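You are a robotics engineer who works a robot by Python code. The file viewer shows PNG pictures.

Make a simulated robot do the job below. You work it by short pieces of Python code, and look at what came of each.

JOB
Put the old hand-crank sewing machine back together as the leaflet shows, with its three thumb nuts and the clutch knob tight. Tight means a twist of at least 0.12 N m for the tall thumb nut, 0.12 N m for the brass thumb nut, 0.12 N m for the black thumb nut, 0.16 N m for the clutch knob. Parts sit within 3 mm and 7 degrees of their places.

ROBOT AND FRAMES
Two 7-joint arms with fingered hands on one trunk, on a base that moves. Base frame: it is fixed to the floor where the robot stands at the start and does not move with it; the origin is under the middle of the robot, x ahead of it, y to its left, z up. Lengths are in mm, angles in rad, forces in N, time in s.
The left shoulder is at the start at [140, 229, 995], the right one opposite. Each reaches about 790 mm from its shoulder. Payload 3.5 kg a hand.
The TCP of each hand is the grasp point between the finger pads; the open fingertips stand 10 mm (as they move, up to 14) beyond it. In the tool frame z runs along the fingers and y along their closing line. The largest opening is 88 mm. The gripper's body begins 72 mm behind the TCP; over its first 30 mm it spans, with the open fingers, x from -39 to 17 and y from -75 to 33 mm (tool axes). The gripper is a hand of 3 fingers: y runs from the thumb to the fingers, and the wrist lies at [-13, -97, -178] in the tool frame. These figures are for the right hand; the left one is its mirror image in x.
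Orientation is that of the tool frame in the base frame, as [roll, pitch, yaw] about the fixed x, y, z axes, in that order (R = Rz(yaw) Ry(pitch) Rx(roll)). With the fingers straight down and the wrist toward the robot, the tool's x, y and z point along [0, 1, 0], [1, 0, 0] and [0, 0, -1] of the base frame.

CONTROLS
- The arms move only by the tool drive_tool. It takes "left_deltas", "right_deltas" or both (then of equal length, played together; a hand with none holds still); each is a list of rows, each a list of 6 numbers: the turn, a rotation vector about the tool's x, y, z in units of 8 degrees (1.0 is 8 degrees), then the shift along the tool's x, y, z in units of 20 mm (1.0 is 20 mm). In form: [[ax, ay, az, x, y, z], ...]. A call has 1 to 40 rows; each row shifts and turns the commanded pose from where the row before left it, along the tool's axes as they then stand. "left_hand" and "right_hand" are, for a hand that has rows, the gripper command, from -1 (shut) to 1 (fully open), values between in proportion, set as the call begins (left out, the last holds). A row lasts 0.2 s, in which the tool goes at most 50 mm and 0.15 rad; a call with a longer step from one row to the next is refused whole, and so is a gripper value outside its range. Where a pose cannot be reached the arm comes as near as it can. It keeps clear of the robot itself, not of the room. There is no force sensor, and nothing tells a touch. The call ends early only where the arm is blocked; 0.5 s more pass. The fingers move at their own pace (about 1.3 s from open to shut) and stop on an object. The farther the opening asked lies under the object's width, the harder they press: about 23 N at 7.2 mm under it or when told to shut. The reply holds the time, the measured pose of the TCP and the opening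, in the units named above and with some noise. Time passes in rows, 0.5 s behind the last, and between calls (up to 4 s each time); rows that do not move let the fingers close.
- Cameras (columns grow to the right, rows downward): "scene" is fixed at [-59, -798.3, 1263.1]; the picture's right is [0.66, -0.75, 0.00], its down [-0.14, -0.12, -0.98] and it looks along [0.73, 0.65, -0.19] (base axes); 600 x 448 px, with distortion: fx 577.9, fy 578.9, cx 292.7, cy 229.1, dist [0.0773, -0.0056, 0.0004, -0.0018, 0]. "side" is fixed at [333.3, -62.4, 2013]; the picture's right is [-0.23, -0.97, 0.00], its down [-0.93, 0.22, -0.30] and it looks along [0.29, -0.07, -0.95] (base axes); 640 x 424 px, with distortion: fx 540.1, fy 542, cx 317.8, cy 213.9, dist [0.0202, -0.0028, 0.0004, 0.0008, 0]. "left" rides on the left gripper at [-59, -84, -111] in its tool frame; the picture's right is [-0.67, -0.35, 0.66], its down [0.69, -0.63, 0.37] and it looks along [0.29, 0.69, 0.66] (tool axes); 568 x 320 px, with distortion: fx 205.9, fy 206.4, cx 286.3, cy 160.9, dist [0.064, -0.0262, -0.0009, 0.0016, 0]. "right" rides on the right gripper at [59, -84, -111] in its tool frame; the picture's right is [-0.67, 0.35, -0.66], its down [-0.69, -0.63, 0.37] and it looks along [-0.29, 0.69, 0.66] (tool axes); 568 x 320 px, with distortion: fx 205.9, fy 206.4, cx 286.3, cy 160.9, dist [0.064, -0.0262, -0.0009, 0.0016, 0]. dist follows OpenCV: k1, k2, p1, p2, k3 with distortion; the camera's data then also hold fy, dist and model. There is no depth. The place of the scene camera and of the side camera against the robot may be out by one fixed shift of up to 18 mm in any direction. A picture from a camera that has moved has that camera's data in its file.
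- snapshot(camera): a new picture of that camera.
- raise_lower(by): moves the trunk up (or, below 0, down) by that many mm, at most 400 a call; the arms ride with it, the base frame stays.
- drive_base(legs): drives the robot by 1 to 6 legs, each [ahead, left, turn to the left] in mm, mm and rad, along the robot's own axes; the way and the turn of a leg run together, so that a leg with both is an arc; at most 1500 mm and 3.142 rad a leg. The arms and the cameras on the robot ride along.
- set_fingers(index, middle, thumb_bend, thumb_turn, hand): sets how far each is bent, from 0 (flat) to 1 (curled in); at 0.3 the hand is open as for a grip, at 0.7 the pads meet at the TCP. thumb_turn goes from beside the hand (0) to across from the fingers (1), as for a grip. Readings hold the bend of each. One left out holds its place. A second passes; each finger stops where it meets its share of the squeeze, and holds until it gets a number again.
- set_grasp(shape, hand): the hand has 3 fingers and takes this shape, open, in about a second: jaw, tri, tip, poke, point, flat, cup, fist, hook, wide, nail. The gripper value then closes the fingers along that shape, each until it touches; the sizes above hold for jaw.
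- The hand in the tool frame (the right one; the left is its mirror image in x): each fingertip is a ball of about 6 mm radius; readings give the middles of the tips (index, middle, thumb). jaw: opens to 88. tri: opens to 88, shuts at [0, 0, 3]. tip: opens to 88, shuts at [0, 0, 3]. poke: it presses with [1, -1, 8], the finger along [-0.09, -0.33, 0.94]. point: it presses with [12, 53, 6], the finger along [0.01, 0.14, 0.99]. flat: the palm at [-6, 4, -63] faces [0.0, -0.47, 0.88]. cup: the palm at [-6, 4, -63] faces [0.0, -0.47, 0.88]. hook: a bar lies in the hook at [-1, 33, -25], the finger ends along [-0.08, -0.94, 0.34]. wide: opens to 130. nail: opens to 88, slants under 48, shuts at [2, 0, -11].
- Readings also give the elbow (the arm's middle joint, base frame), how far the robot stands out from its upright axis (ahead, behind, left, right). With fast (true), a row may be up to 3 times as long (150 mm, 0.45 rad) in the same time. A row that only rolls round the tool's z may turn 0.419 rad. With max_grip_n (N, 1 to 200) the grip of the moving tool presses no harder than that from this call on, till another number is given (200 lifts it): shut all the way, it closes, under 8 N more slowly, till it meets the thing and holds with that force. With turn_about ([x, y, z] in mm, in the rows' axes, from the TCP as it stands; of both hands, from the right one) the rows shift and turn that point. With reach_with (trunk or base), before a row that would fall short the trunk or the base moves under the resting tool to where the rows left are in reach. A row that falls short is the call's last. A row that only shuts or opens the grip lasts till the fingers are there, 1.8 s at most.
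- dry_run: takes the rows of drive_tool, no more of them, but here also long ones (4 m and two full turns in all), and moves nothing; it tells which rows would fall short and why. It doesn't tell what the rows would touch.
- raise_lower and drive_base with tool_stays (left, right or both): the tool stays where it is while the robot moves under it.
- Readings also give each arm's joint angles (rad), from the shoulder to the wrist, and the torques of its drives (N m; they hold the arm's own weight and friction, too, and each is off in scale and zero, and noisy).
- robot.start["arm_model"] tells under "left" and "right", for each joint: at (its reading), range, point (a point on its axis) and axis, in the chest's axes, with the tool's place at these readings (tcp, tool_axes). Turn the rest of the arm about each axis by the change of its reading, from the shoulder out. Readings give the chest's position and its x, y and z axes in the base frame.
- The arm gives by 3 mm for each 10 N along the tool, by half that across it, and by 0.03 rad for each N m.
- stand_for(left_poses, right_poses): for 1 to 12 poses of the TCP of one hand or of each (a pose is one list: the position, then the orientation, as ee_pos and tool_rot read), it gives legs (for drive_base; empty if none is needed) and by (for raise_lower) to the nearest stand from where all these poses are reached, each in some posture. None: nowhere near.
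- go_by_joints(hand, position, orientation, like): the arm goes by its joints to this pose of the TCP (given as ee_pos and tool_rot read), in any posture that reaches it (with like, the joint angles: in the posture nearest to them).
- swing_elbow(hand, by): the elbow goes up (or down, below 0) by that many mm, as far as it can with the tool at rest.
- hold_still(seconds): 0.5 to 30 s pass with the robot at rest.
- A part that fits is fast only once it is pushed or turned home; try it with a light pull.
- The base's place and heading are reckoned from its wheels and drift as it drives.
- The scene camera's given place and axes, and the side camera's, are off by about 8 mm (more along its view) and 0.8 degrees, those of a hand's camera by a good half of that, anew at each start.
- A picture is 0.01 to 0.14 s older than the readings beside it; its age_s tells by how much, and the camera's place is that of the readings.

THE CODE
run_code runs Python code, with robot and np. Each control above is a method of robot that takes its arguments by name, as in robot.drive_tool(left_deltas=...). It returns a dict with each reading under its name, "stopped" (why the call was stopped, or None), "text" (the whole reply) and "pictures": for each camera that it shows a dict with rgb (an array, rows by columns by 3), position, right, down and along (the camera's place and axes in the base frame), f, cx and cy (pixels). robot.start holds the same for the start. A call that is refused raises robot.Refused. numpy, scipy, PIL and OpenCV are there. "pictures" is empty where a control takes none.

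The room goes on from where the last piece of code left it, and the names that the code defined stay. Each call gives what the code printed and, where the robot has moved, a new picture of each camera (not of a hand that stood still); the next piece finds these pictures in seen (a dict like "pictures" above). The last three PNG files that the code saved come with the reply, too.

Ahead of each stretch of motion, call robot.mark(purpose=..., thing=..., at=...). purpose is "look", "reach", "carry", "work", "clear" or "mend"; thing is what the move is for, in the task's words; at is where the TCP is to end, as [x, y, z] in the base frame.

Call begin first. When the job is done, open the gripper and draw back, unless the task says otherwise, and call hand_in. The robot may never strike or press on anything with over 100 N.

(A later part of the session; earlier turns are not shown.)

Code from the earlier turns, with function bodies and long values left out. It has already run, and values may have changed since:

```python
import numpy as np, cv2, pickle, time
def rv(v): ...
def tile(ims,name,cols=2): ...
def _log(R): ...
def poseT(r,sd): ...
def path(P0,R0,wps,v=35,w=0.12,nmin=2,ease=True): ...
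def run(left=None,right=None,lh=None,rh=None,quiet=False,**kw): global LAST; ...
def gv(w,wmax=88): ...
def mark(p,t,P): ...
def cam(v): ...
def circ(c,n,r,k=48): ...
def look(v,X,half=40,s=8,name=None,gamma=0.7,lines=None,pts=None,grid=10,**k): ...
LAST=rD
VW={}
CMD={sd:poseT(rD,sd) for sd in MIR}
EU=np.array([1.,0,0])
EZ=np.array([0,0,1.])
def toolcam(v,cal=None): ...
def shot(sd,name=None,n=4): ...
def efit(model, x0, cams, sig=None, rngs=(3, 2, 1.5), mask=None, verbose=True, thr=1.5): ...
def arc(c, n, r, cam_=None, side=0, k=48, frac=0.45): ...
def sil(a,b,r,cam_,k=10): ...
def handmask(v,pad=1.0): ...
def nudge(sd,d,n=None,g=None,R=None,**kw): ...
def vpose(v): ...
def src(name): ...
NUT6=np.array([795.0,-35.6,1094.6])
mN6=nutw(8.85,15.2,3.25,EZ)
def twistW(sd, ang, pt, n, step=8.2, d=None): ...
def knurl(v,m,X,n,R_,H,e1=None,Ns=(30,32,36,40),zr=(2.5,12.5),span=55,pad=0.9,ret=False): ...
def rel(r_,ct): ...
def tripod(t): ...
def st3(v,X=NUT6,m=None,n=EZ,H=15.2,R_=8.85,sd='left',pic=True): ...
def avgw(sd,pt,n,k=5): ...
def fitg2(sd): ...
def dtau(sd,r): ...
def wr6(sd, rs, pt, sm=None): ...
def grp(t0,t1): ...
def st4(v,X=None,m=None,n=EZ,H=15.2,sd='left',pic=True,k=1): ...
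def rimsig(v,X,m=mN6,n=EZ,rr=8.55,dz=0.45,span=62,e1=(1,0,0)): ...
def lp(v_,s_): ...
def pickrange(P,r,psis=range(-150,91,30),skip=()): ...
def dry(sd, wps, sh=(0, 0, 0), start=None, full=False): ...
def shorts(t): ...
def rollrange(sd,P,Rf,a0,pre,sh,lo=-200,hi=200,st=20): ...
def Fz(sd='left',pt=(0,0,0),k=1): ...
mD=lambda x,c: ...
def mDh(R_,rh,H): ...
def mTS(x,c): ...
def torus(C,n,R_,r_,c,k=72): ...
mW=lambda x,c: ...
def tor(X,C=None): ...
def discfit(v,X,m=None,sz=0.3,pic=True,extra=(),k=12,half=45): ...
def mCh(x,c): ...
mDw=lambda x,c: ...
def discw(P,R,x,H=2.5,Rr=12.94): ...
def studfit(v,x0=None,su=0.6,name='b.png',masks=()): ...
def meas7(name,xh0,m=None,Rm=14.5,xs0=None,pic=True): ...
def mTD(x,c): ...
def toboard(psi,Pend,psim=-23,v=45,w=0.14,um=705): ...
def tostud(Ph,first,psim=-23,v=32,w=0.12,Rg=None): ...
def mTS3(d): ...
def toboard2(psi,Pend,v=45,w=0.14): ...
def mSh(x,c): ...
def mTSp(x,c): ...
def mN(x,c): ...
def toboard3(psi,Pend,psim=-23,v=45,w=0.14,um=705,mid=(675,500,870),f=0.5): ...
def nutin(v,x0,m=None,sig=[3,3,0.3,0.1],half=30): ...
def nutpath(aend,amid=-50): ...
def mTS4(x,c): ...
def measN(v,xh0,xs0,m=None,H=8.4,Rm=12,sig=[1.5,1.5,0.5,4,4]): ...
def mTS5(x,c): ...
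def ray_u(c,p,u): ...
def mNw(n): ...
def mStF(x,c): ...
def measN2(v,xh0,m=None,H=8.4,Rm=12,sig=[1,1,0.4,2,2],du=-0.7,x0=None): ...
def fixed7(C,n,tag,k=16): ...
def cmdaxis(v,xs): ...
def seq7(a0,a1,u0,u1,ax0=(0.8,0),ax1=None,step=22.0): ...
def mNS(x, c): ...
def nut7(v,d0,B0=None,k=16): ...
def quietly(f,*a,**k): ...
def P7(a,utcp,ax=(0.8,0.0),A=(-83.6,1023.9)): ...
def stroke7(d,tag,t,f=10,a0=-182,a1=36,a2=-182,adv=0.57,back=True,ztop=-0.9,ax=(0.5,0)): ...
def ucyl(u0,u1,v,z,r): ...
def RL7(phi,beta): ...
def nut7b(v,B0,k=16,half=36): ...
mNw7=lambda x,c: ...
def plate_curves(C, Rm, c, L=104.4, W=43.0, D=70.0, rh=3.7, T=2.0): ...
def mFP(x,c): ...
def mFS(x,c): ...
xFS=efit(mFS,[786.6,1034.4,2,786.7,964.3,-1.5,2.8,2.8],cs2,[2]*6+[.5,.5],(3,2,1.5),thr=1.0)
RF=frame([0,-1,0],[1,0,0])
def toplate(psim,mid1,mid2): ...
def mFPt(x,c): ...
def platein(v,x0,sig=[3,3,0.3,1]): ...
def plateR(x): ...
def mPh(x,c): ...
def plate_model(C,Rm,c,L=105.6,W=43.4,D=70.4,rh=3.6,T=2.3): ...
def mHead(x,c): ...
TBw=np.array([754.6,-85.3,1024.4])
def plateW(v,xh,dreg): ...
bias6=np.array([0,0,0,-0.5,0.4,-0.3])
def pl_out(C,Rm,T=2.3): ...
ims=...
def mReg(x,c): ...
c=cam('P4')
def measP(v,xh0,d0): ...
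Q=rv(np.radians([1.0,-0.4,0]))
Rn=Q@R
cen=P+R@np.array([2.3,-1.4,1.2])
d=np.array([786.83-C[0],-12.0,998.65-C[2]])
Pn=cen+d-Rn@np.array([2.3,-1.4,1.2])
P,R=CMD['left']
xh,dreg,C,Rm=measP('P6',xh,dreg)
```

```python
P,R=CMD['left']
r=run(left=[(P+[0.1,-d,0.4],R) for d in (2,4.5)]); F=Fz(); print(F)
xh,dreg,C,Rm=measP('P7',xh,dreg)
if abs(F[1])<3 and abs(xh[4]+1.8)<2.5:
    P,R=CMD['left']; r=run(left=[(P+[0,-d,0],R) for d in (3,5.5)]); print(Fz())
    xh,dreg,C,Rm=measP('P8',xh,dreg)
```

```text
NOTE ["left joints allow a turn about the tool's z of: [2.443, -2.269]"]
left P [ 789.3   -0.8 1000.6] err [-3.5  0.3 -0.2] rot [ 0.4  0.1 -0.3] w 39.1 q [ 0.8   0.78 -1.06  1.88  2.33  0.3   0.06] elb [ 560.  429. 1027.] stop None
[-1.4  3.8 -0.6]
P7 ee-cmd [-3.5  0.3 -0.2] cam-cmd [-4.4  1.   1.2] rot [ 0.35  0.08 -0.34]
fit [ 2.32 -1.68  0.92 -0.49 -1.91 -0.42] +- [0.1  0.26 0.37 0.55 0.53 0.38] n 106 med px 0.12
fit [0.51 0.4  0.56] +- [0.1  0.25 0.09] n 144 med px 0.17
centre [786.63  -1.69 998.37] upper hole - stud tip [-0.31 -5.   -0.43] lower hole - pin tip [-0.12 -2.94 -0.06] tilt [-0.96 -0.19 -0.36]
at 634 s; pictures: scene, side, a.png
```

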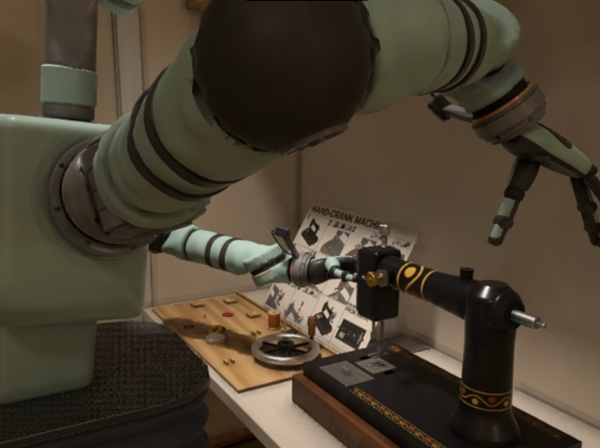

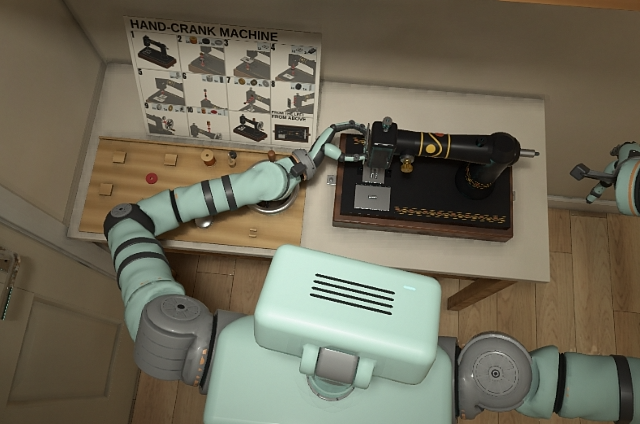

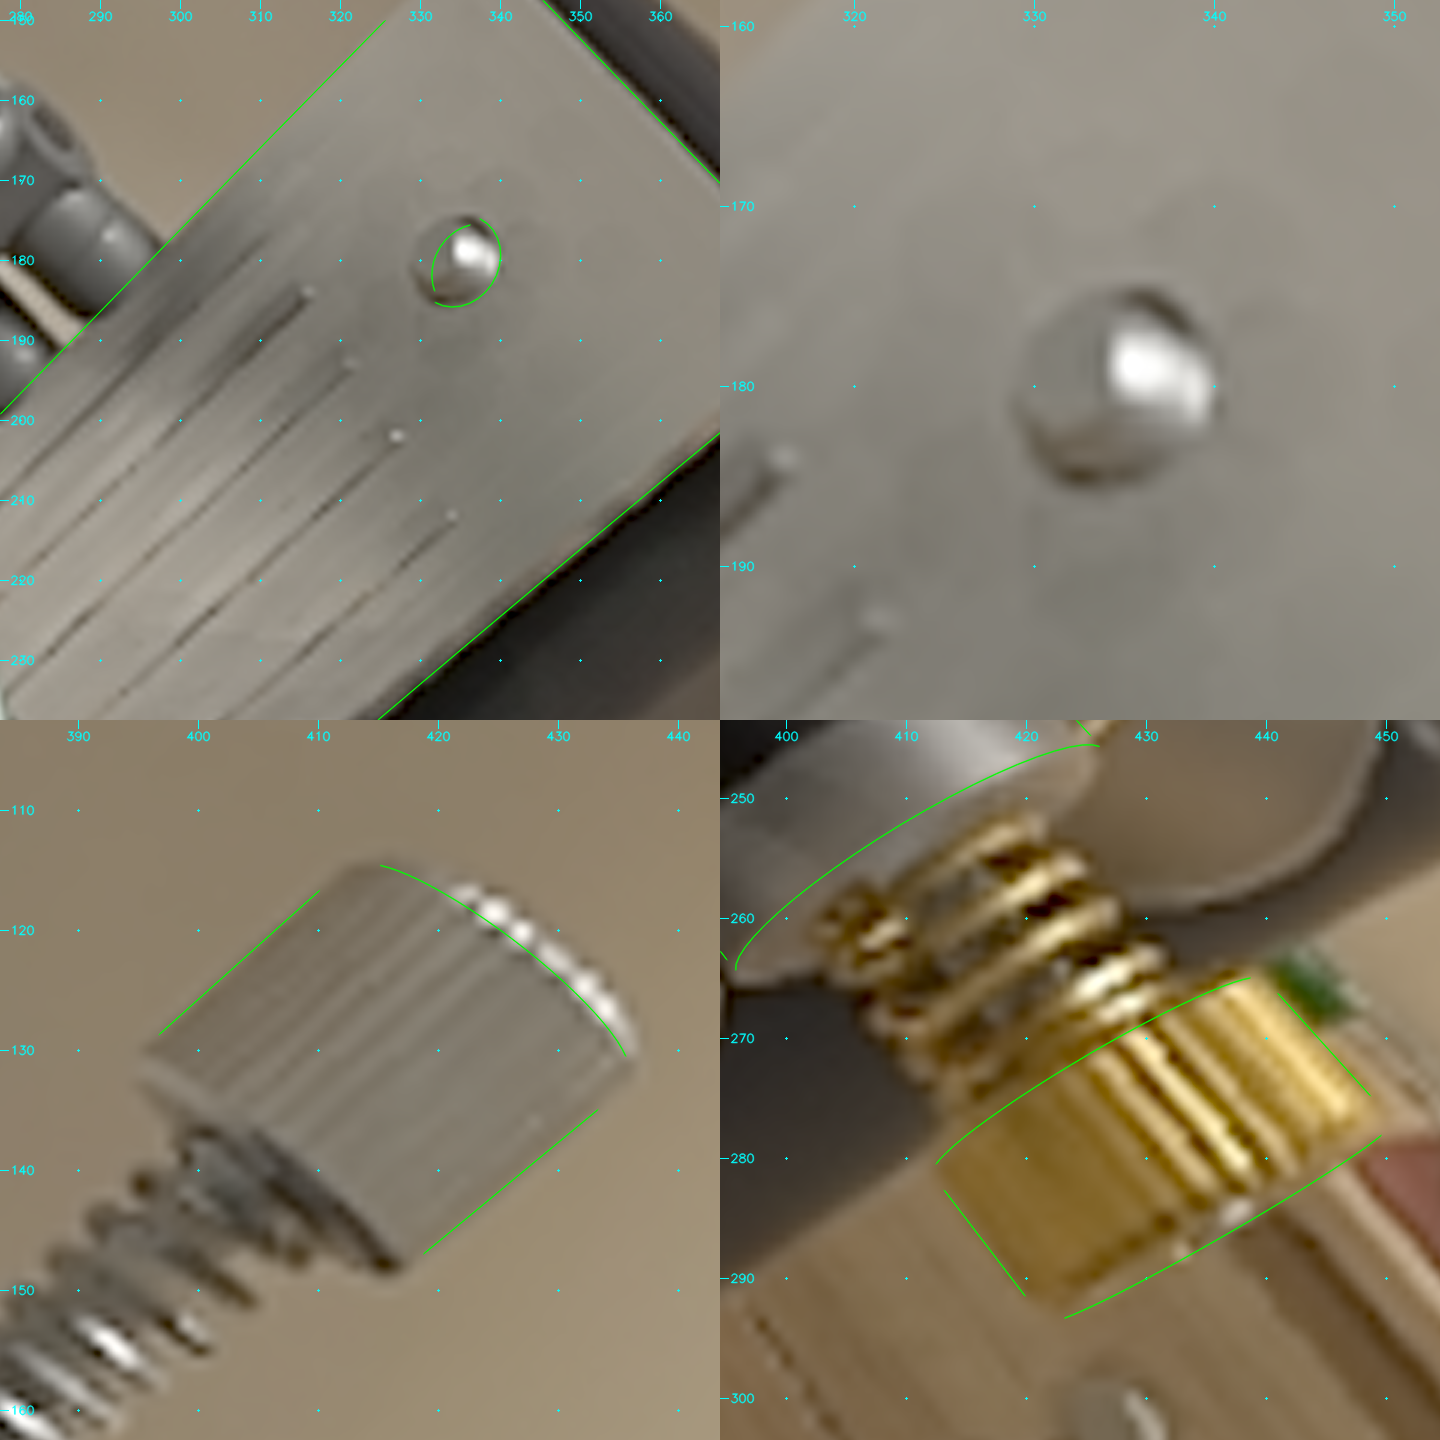

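```python
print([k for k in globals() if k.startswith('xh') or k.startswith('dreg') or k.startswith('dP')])
print(CMD['left'][0].round(2),LAST['left_width'])
try:
    print(xh,dreg)
except Exception as e: print(e)
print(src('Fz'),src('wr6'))
v=VW['P7']; from PIL import Image
Image.fromarray(np.clip(v['f32'],0,255).astype(np.uint8)).resize((1704,960),Image.LANCZOS).save('b.png')
```

```text
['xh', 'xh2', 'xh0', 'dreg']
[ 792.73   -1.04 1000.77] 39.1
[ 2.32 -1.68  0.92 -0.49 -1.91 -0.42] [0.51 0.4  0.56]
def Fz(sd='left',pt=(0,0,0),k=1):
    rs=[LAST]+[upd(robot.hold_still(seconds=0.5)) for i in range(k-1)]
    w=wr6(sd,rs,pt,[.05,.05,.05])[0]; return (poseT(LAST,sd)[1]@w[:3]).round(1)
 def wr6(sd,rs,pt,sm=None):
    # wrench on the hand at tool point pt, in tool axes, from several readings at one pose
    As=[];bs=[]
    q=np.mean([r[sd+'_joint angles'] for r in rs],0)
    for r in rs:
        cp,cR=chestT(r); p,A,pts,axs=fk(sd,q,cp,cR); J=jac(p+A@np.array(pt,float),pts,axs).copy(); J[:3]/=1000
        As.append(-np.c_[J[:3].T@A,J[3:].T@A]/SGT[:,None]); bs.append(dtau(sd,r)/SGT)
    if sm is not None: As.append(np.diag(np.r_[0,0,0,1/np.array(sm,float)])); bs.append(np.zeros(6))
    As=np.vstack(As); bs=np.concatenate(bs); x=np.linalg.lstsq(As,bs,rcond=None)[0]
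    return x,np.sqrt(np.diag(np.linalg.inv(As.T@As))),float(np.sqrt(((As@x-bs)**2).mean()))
at 634 s; pictures: b.png
```

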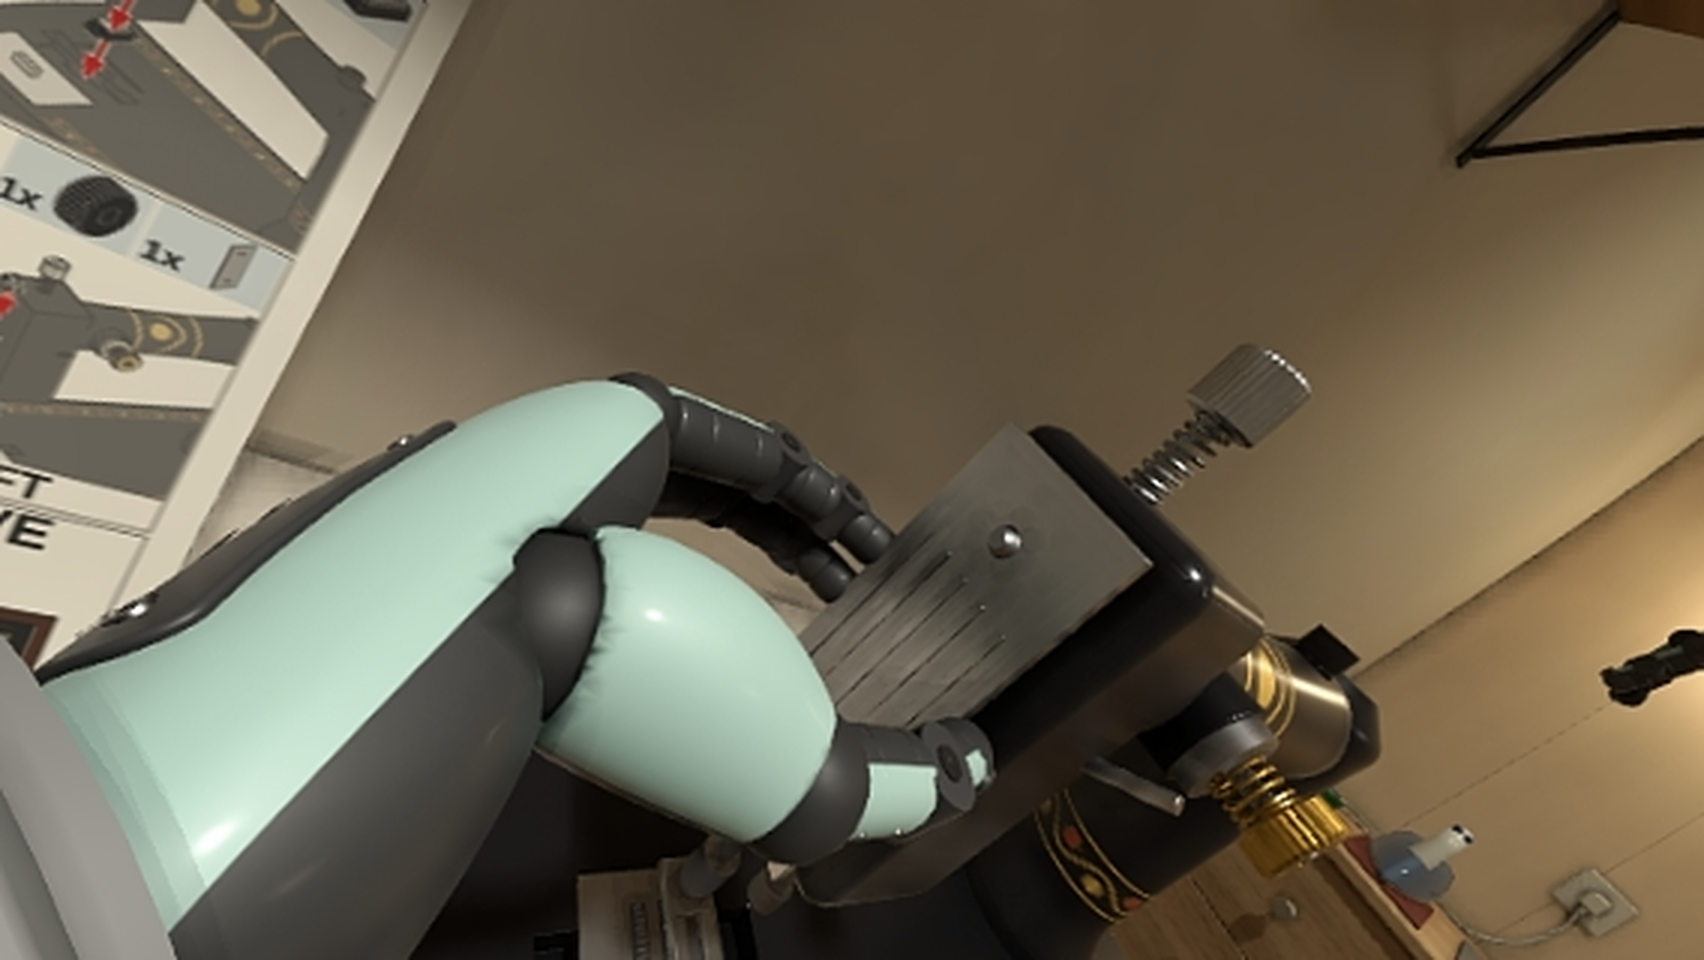

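```python
r=nudge('left',[0,-4,0],n=2); print(Fz('left'))
xh,dreg,C,Rm=measP('P8',xh,dreg)
```

```text
NOTE ["left joints allow a turn about the tool's z of: [2.618, -2.269]"]
left P [ 789.6   -1.2 1000.4] err [-3.1  3.8 -0.4] rot [ 0.3  0.1 -0. ] w 39.6 q [ 0.81  0.77 -1.07  1.88  2.33  0.31  0.05] elb [ 562.  429. 1028.] stop None
[-1.5  9.  -1. ]
P8 ee-cmd [-3.1  3.8 -0.4] cam-cmd [-3.7  4.8  0.6] rot [ 0.28  0.14 -0.18]
fit [ 2.44 -2.    0.7  -0.68 -1.84 -0.38] +- [0.11 0.25 0.39 0.56 0.58 0.39] n 107 med px 0.13
fit [0.54 0.7  0.27] +- [0.09 0.26 0.1 ] n 139 med px 0.15
centre [786.8   -2.08 998.17] upper hole - stud tip [-0.12 -5.39 -0.64] lower hole - pin tip [ 0.06 -3.33 -0.26] tilt [-0.96 -0.18 -0.01]
at 635 s; pictures: scene, side, a.png
```

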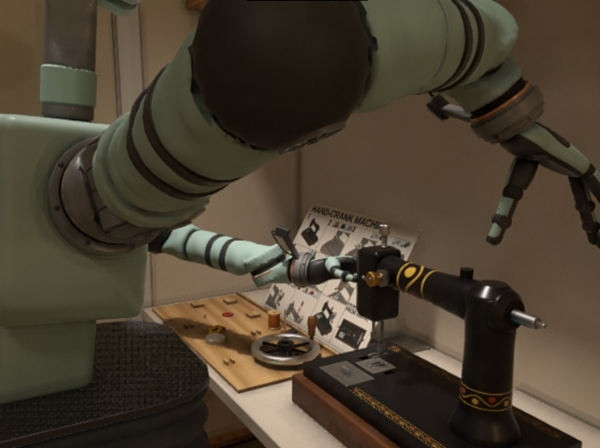

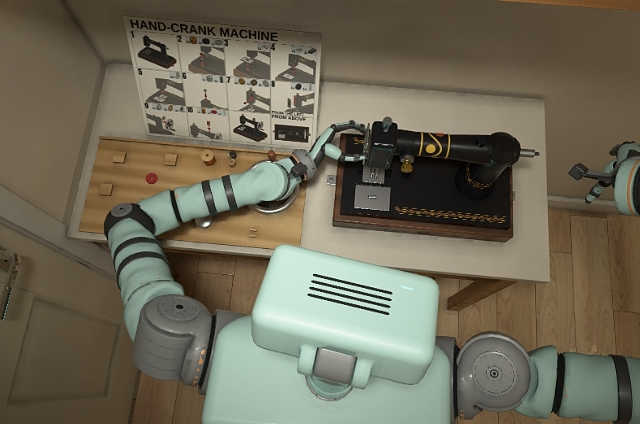

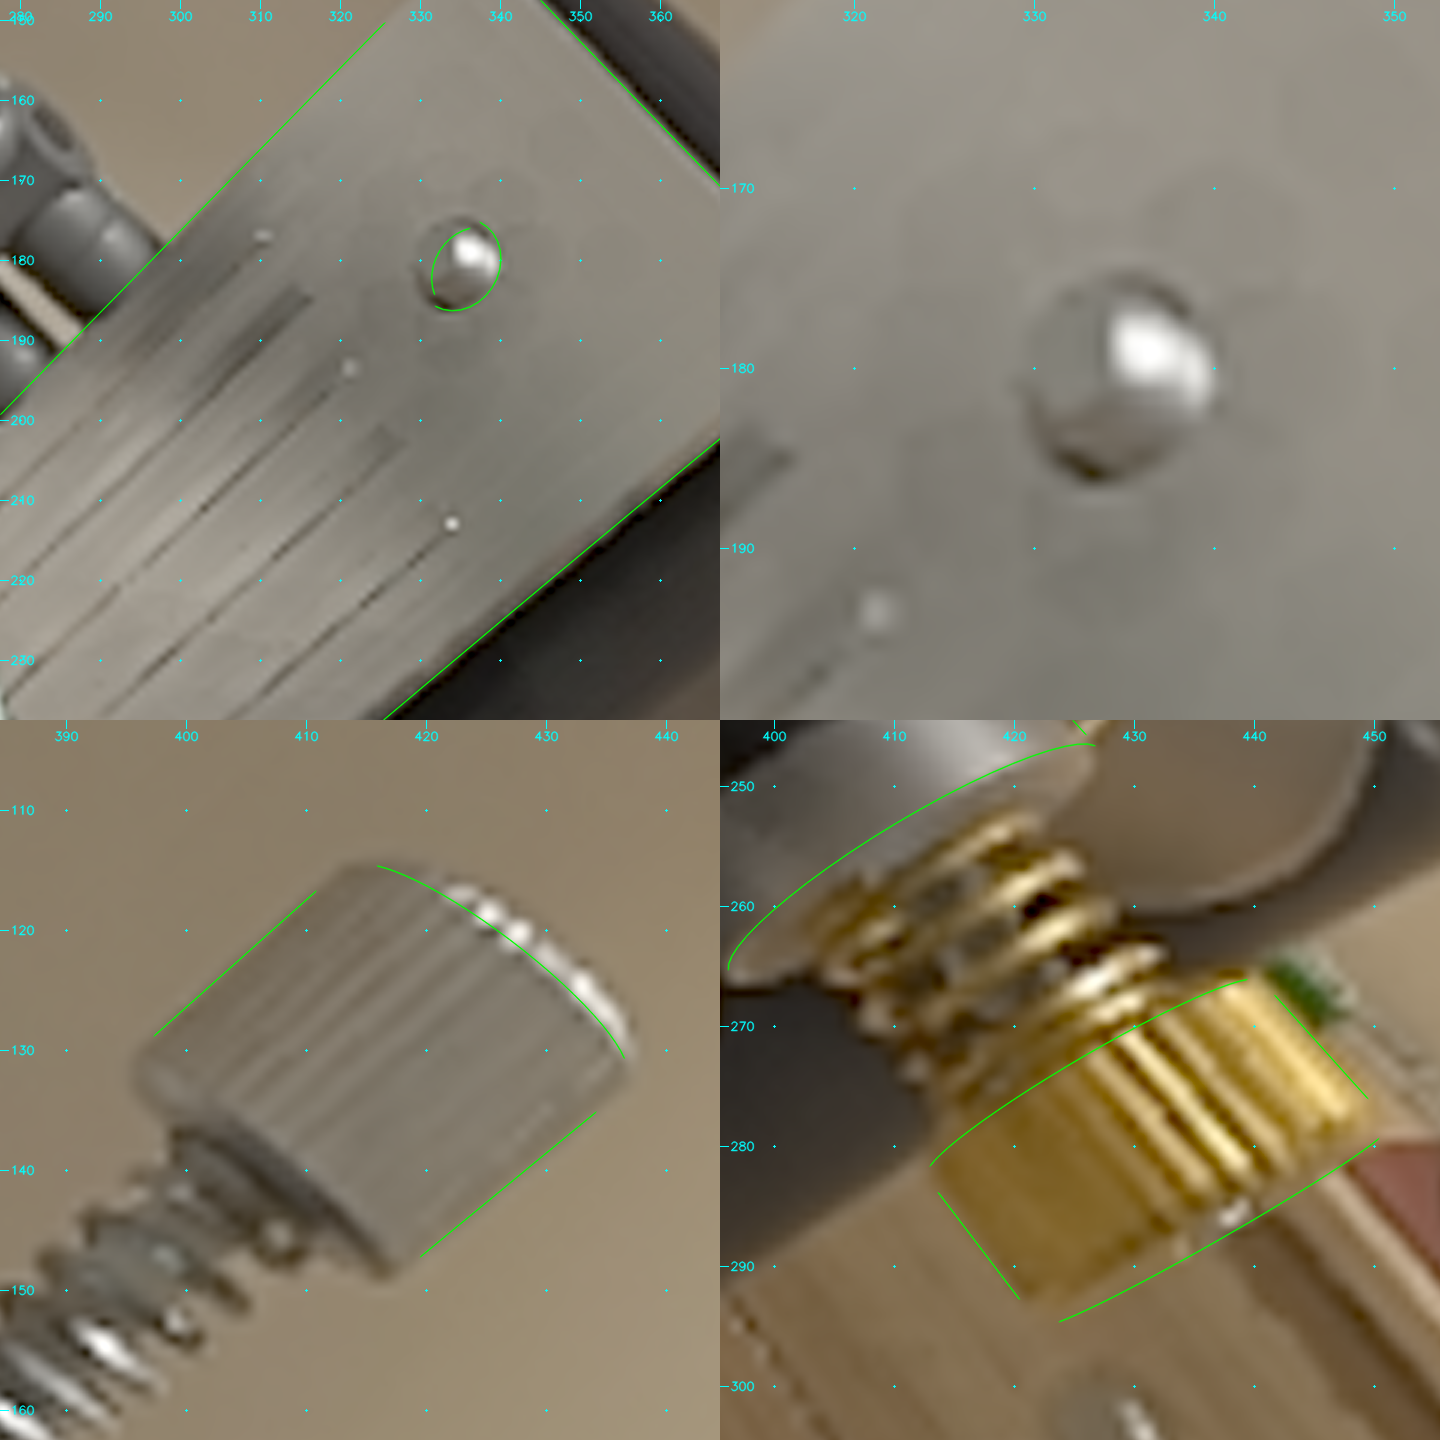

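```python
print([k for k in LAST if k.startswith('left')])
P,R=poseT(LAST,'left')
k=[k for k in LAST if k.startswith('left') and 'tip' in k]
print(k,[LAST[x] for x in k])
print(LAST['text'])
v=VW['P8']
Image.fromarray(np.clip(v['f32'],0,255).astype(np.uint8)[120:320,230:450]).resize((1320,1200),Image.LANCZOS).save('b.png')
```

```text
['left_ee_pos', 'left_tool_rot', 'left_width', 'left_shape', 'left_bend', 'left_fingertips', 'left_joint angles', 'left_joint torques', 'left_elbow', "left joints allow a turn about the tool's z of"]
['left_fingertips'] [[[-4.4, 24.8, 3.2], [9.4, 24.9, 3.4], [0.3, -28.0, 2.1]]]
clock: 634.9
left_ee_pos: [746.2, -258.2, 1000.4]
left_tool_rot: [2.901, 1.548, 0.998]
left_width: 39.6
left_shape: jaw
left_bend: [0.53, 0.53, 0.52, 1.0]
left_fingertips: [[-4.4, 24.8, 3.2], [9.4, 24.9, 3.4], [0.3, -28.0, 2.1]]
left_joint angles: [0.808, 0.77, -1.068, 1.88, 2.328, 0.309, 0.051]
left_joint torques: [12.43, 0.71, 5.1, 4.5, -0.21, -0.49, -0.13]
left_elbow: [671.4, 222.7, 1027.7]
right_ee_pos: [528.4, -603.6, 1150.2]
right_tool_rot: [-3.141, -0.006, 0.718]
right_width: 87.4
right_shape: jaw
right_bend: [0.3, 0.3, 0.3, 0.97]
right_fingertips: [[4.5, 49.2, 2.3], [-9.2, 50.0, 3.4], [0.0, -50.0, 1.3]]
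right_joint angles: [1.829, 2.012, -1.457, 2.185, -2.21, 1.593, -2.506]
right_joint torques: [5.3, 0.16, 6.34, -2.69, -0.37, -0.04, -0.15]
right_elbow: [168.8, -571.9, 1293.6]
left joints allow a turn about the tool's z of: [2.618, -2.269]
trunk travel left (down, up): [-262.0, 192.0]
robot x, y, heading: [297.1, -64.8, -0.355]
stands out: [542.0, 262.0, 469.0, 594.0]
chest position: [301.1, -63.1, 1186.0]
chest axes: [[0.9332, -0.3449, -0.1013], [0.3466, 0.938, -0.0011], [0.0954, -0.0341, 0.9949]]
at 635 s; pictures: b.png
```

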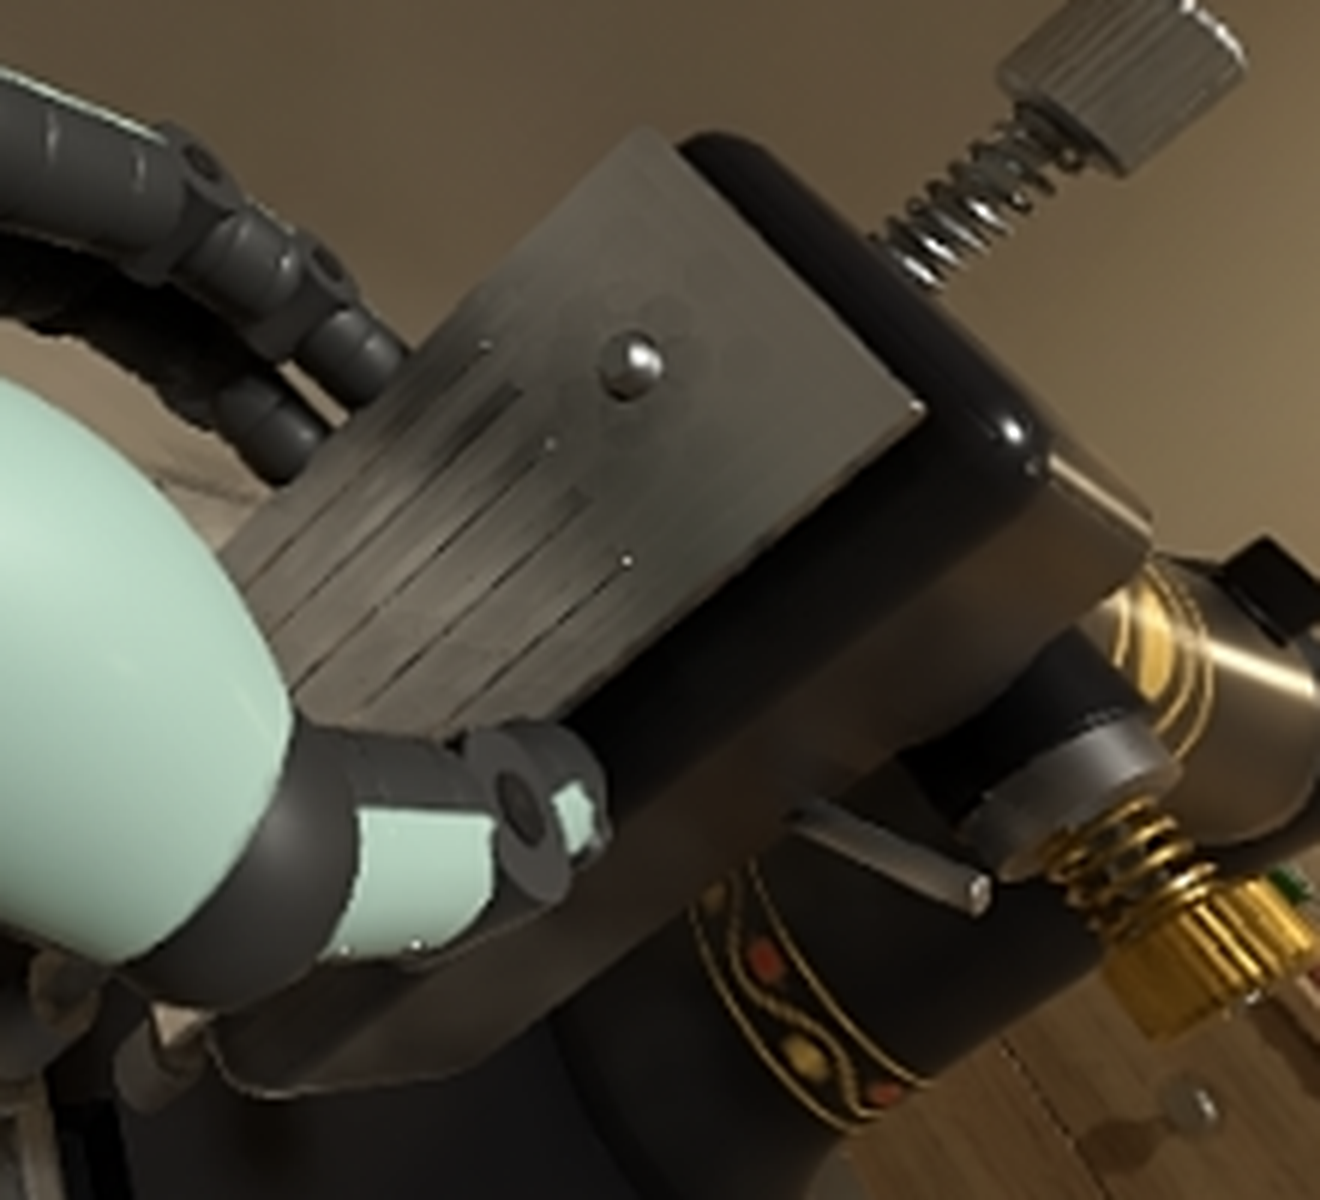

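```python
P,R=CMD['left']
mark('work','face plate',P+[0,17,0])
seq=[(P+[0,d,0],R) for d in (2,4,4,8,13,17)]
r=run(left=seq,lh=gv(57),max_grip_n=30); print(Fz('left'))
shot('left','P9',12)
c=cam('P9'); c['mask']=handmask('P9',1.0); dreg=efit(mReg,dreg,[c],[1.2,1.2,1.2],(3,2,1.5),thr=1.0)
v=VW['P9']
Image.fromarray(np.clip(v['f32'],0,255).astype(np.uint8)[120:320,230:450]).resize((1320,1200),Image.LANCZOS).save('b.png')
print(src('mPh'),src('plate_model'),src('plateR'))
```

```text
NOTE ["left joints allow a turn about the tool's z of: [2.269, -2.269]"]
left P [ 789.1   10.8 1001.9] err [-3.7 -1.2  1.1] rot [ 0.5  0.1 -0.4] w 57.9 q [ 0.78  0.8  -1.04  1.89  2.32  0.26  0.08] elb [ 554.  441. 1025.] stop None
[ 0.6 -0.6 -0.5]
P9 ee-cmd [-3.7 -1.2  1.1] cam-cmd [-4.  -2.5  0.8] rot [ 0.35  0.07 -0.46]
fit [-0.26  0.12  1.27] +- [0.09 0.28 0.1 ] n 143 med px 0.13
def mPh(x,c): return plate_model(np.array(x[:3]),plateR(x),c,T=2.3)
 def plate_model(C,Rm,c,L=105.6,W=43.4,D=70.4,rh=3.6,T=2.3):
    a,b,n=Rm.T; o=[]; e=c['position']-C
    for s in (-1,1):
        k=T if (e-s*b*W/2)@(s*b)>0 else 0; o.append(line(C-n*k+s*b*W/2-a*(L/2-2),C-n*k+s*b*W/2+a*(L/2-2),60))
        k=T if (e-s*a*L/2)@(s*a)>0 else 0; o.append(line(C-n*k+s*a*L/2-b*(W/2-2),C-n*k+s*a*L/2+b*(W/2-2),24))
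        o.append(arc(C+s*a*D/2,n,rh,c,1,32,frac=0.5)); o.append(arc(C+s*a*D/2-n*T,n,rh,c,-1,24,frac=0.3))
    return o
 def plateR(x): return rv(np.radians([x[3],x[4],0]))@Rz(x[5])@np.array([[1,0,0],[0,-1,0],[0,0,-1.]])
at 636 s; pictures: scene, left, side, b.png
```

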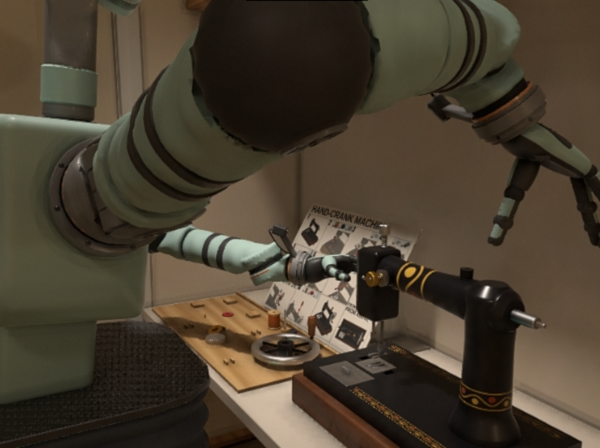

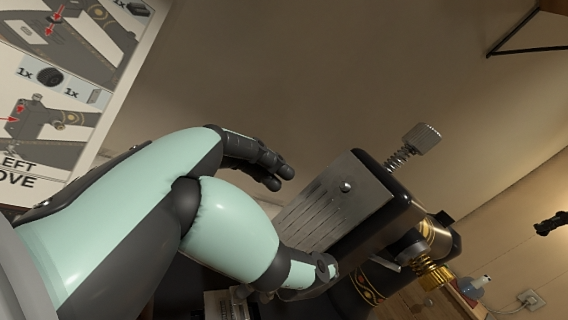

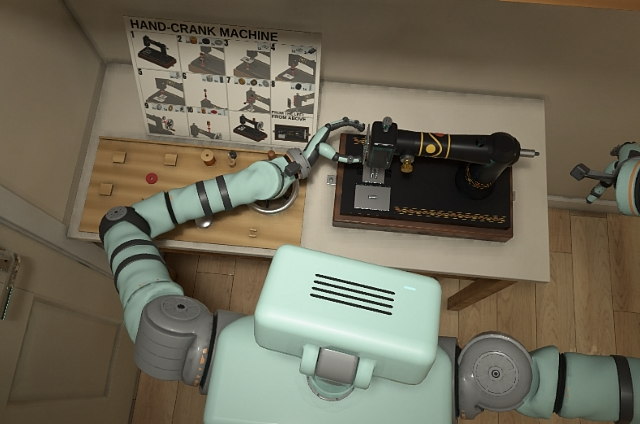

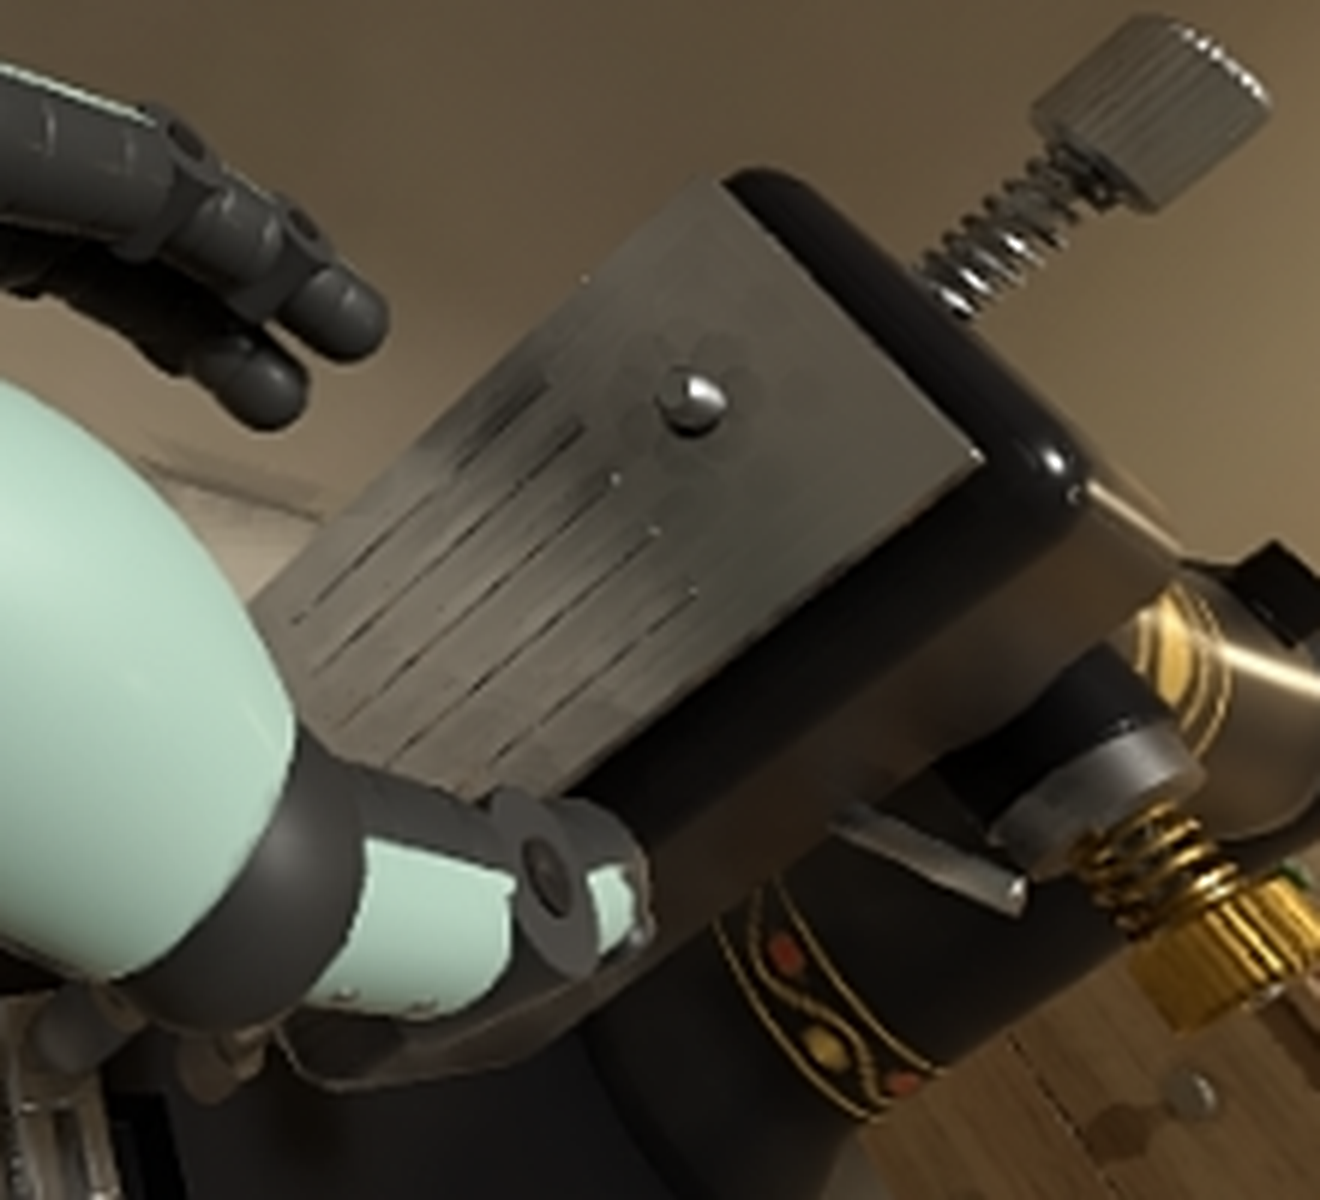

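```python
P,R=CMD['left']
mark('work','face plate',[787,0,1002])
seq=[(P+d,R) for d in ([-1,0,0],[-2,-1,0],[-2,-4,0],[-2,-8,0],[-2,-11.5,0],[-2,-14,0])]
r=run(left=seq,lh=gv(18),max_grip_n=30); print(Fz('left'))
def mPw(x,c):  # plate in world: u,v,z, tilts
    return plate_model(np.array(x[:3]),RF@plateR(x),c,T=2.3)
def measPw(v,x0,d0):
    shot('left',v,12); c=cam(v); c['mask']=handmask(v,1.0); d=efit(mReg,d0,[c],[1.2,1.2,1.2],(3,2,1.5),thr=1.0)
    x=efit(mPw,np.array(x0,float)+np.r_[d,0,0,0],[c],[0.4,2,0.4,1.5,0.5,0.5],(3,2,1.5)); print('plate',(x-np.r_[d,0,0,0]).round(2))
    tile([look(c,x[:3]+[0,0,20],55,9,None,0.55,mPw(x,c))],'a.png',1); return x-np.r_[d,0,0,0],d
xPw,dreg=measPw('P10',[786.8,-8,998,0,0,0],dreg)
```

```text
NOTE ["left joints allow a turn about the tool's z of: [2.443, -2.269]"]
left P [ 786.9    3.  1001.5] err [-3.8  5.   0.7] rot [ 0.3  0.  -0.4] w 18.5 q [ 0.8   0.78 -1.06  1.88  2.32  0.3   0.07] elb [ 561.  434. 1025.] stop None
[-0.9  7.5  0.5]
P10 ee-cmd [-3.8  5.   0.7] cam-cmd [-3.8  5.3 -0.6] rot [ 0.32  0.14 -0.38]
fit [0.14 0.55 0.61] +- [0.11 0.27 0.09] n 145 med px 0.20
fit [787.14  -7.33 998.51   1.32   0.11   0.2 ] +- [0.2  0.37 0.11 0.55 0.37 0.2 ] n 140 med px 0.12
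plate [787.    -7.88 997.89   1.32   0.11   0.2 ]
at 638 s; pictures: scene, left, side, a.png
```

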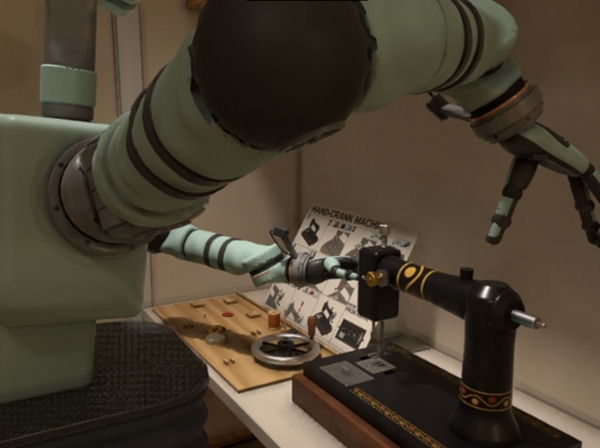

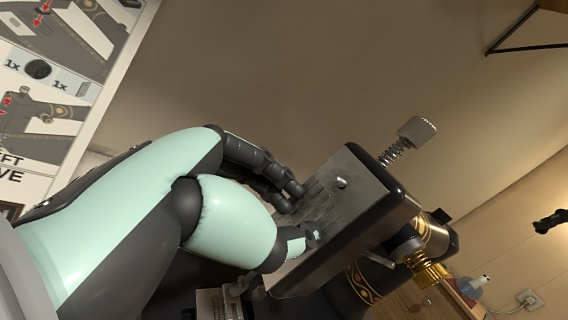

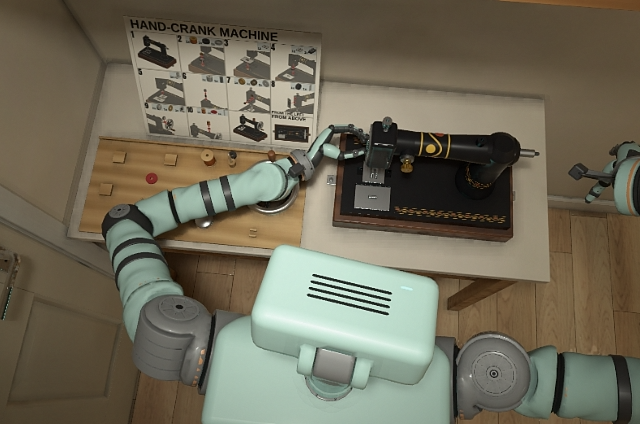

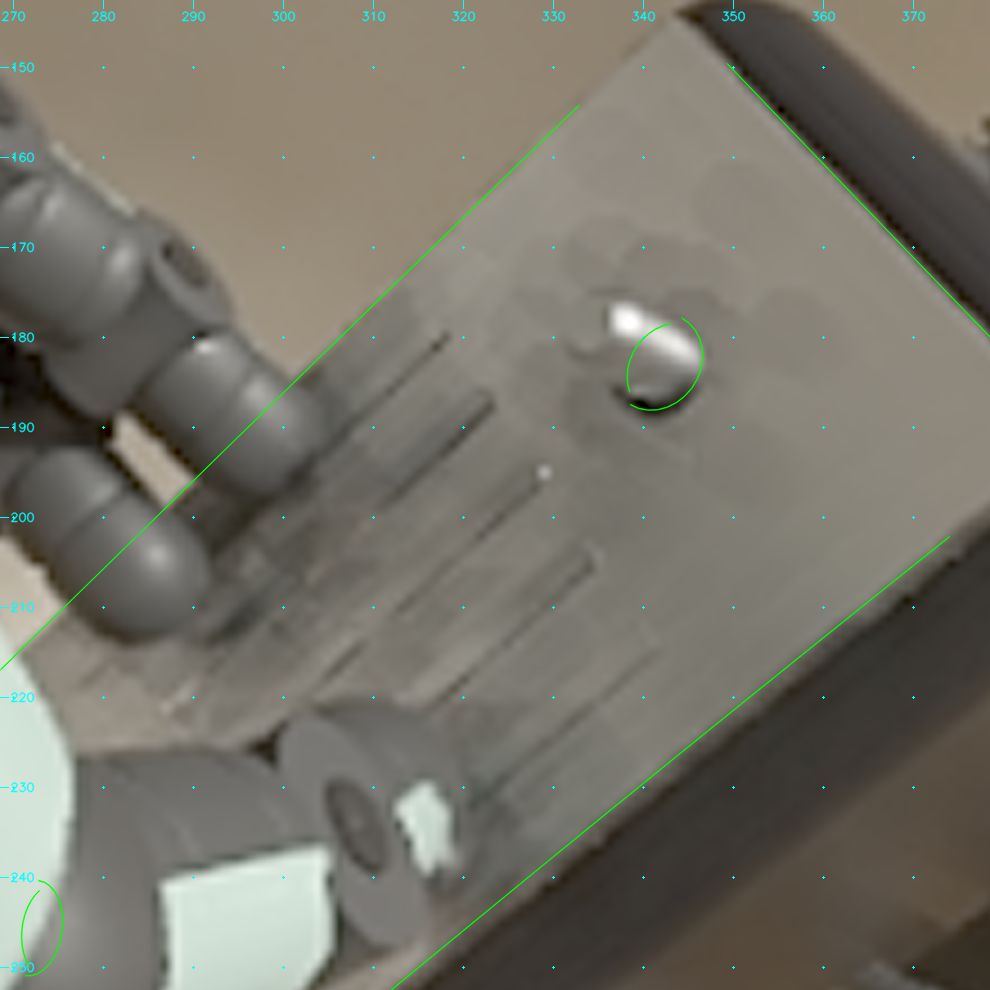

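```python
print(LAST['left_fingertips'])
r=nudge('left',[0,-5,0],n=2); print(Fz('left'),LAST['left_fingertips'])
xPw,dreg=measPw('P11',xPw,dreg)
v=VW['P11']
Image.fromarray(np.clip(v['f32'],0,255).astype(np.uint8)[120:320,230:450]).resize((1320,1200),Image.LANCZOS).save('b.png')
```

```text
[[-4.7, 14.8, 3.5], [9.5, 13.5, 2.1], [-1.1, -14.7, 2.4]]
NOTE ["left joints allow a turn about the tool's z of: [0.175, -2.269]"]
left P [ 786.9    2.4 1001.5] err [-3.8  9.5  0.7] rot [ 0.3  0.1 -0.3] w 21.0 q [ 0.81  0.78 -1.07  1.88  2.33  0.31  0.06] elb [ 561.  435. 1027.] stop None
[-1.7 19.9  0.5] [[-4.7, 14.8, 3.5], [9.5, 13.5, 2.1], [0.4, -14.9, 2.1]]
P11 ee-cmd [-3.8  9.5  0.7] cam-cmd [-5.5  9.4 -1.2] rot [ 0.36  0.21 -0.37]
fit [-0.89  0.29  0.14] +- [0.11 0.29 0.1 ] n 143 med px 0.24
fit [786.17  -7.55 998.11   1.38   0.06   0.28] +- [0.21 0.39 0.11 0.53 0.37 0.21] n 141 med px 0.13
plate [787.06  -7.84 997.96   1.38   0.06   0.28]
at 639 s; pictures: scene, side, a.png, b.png
```

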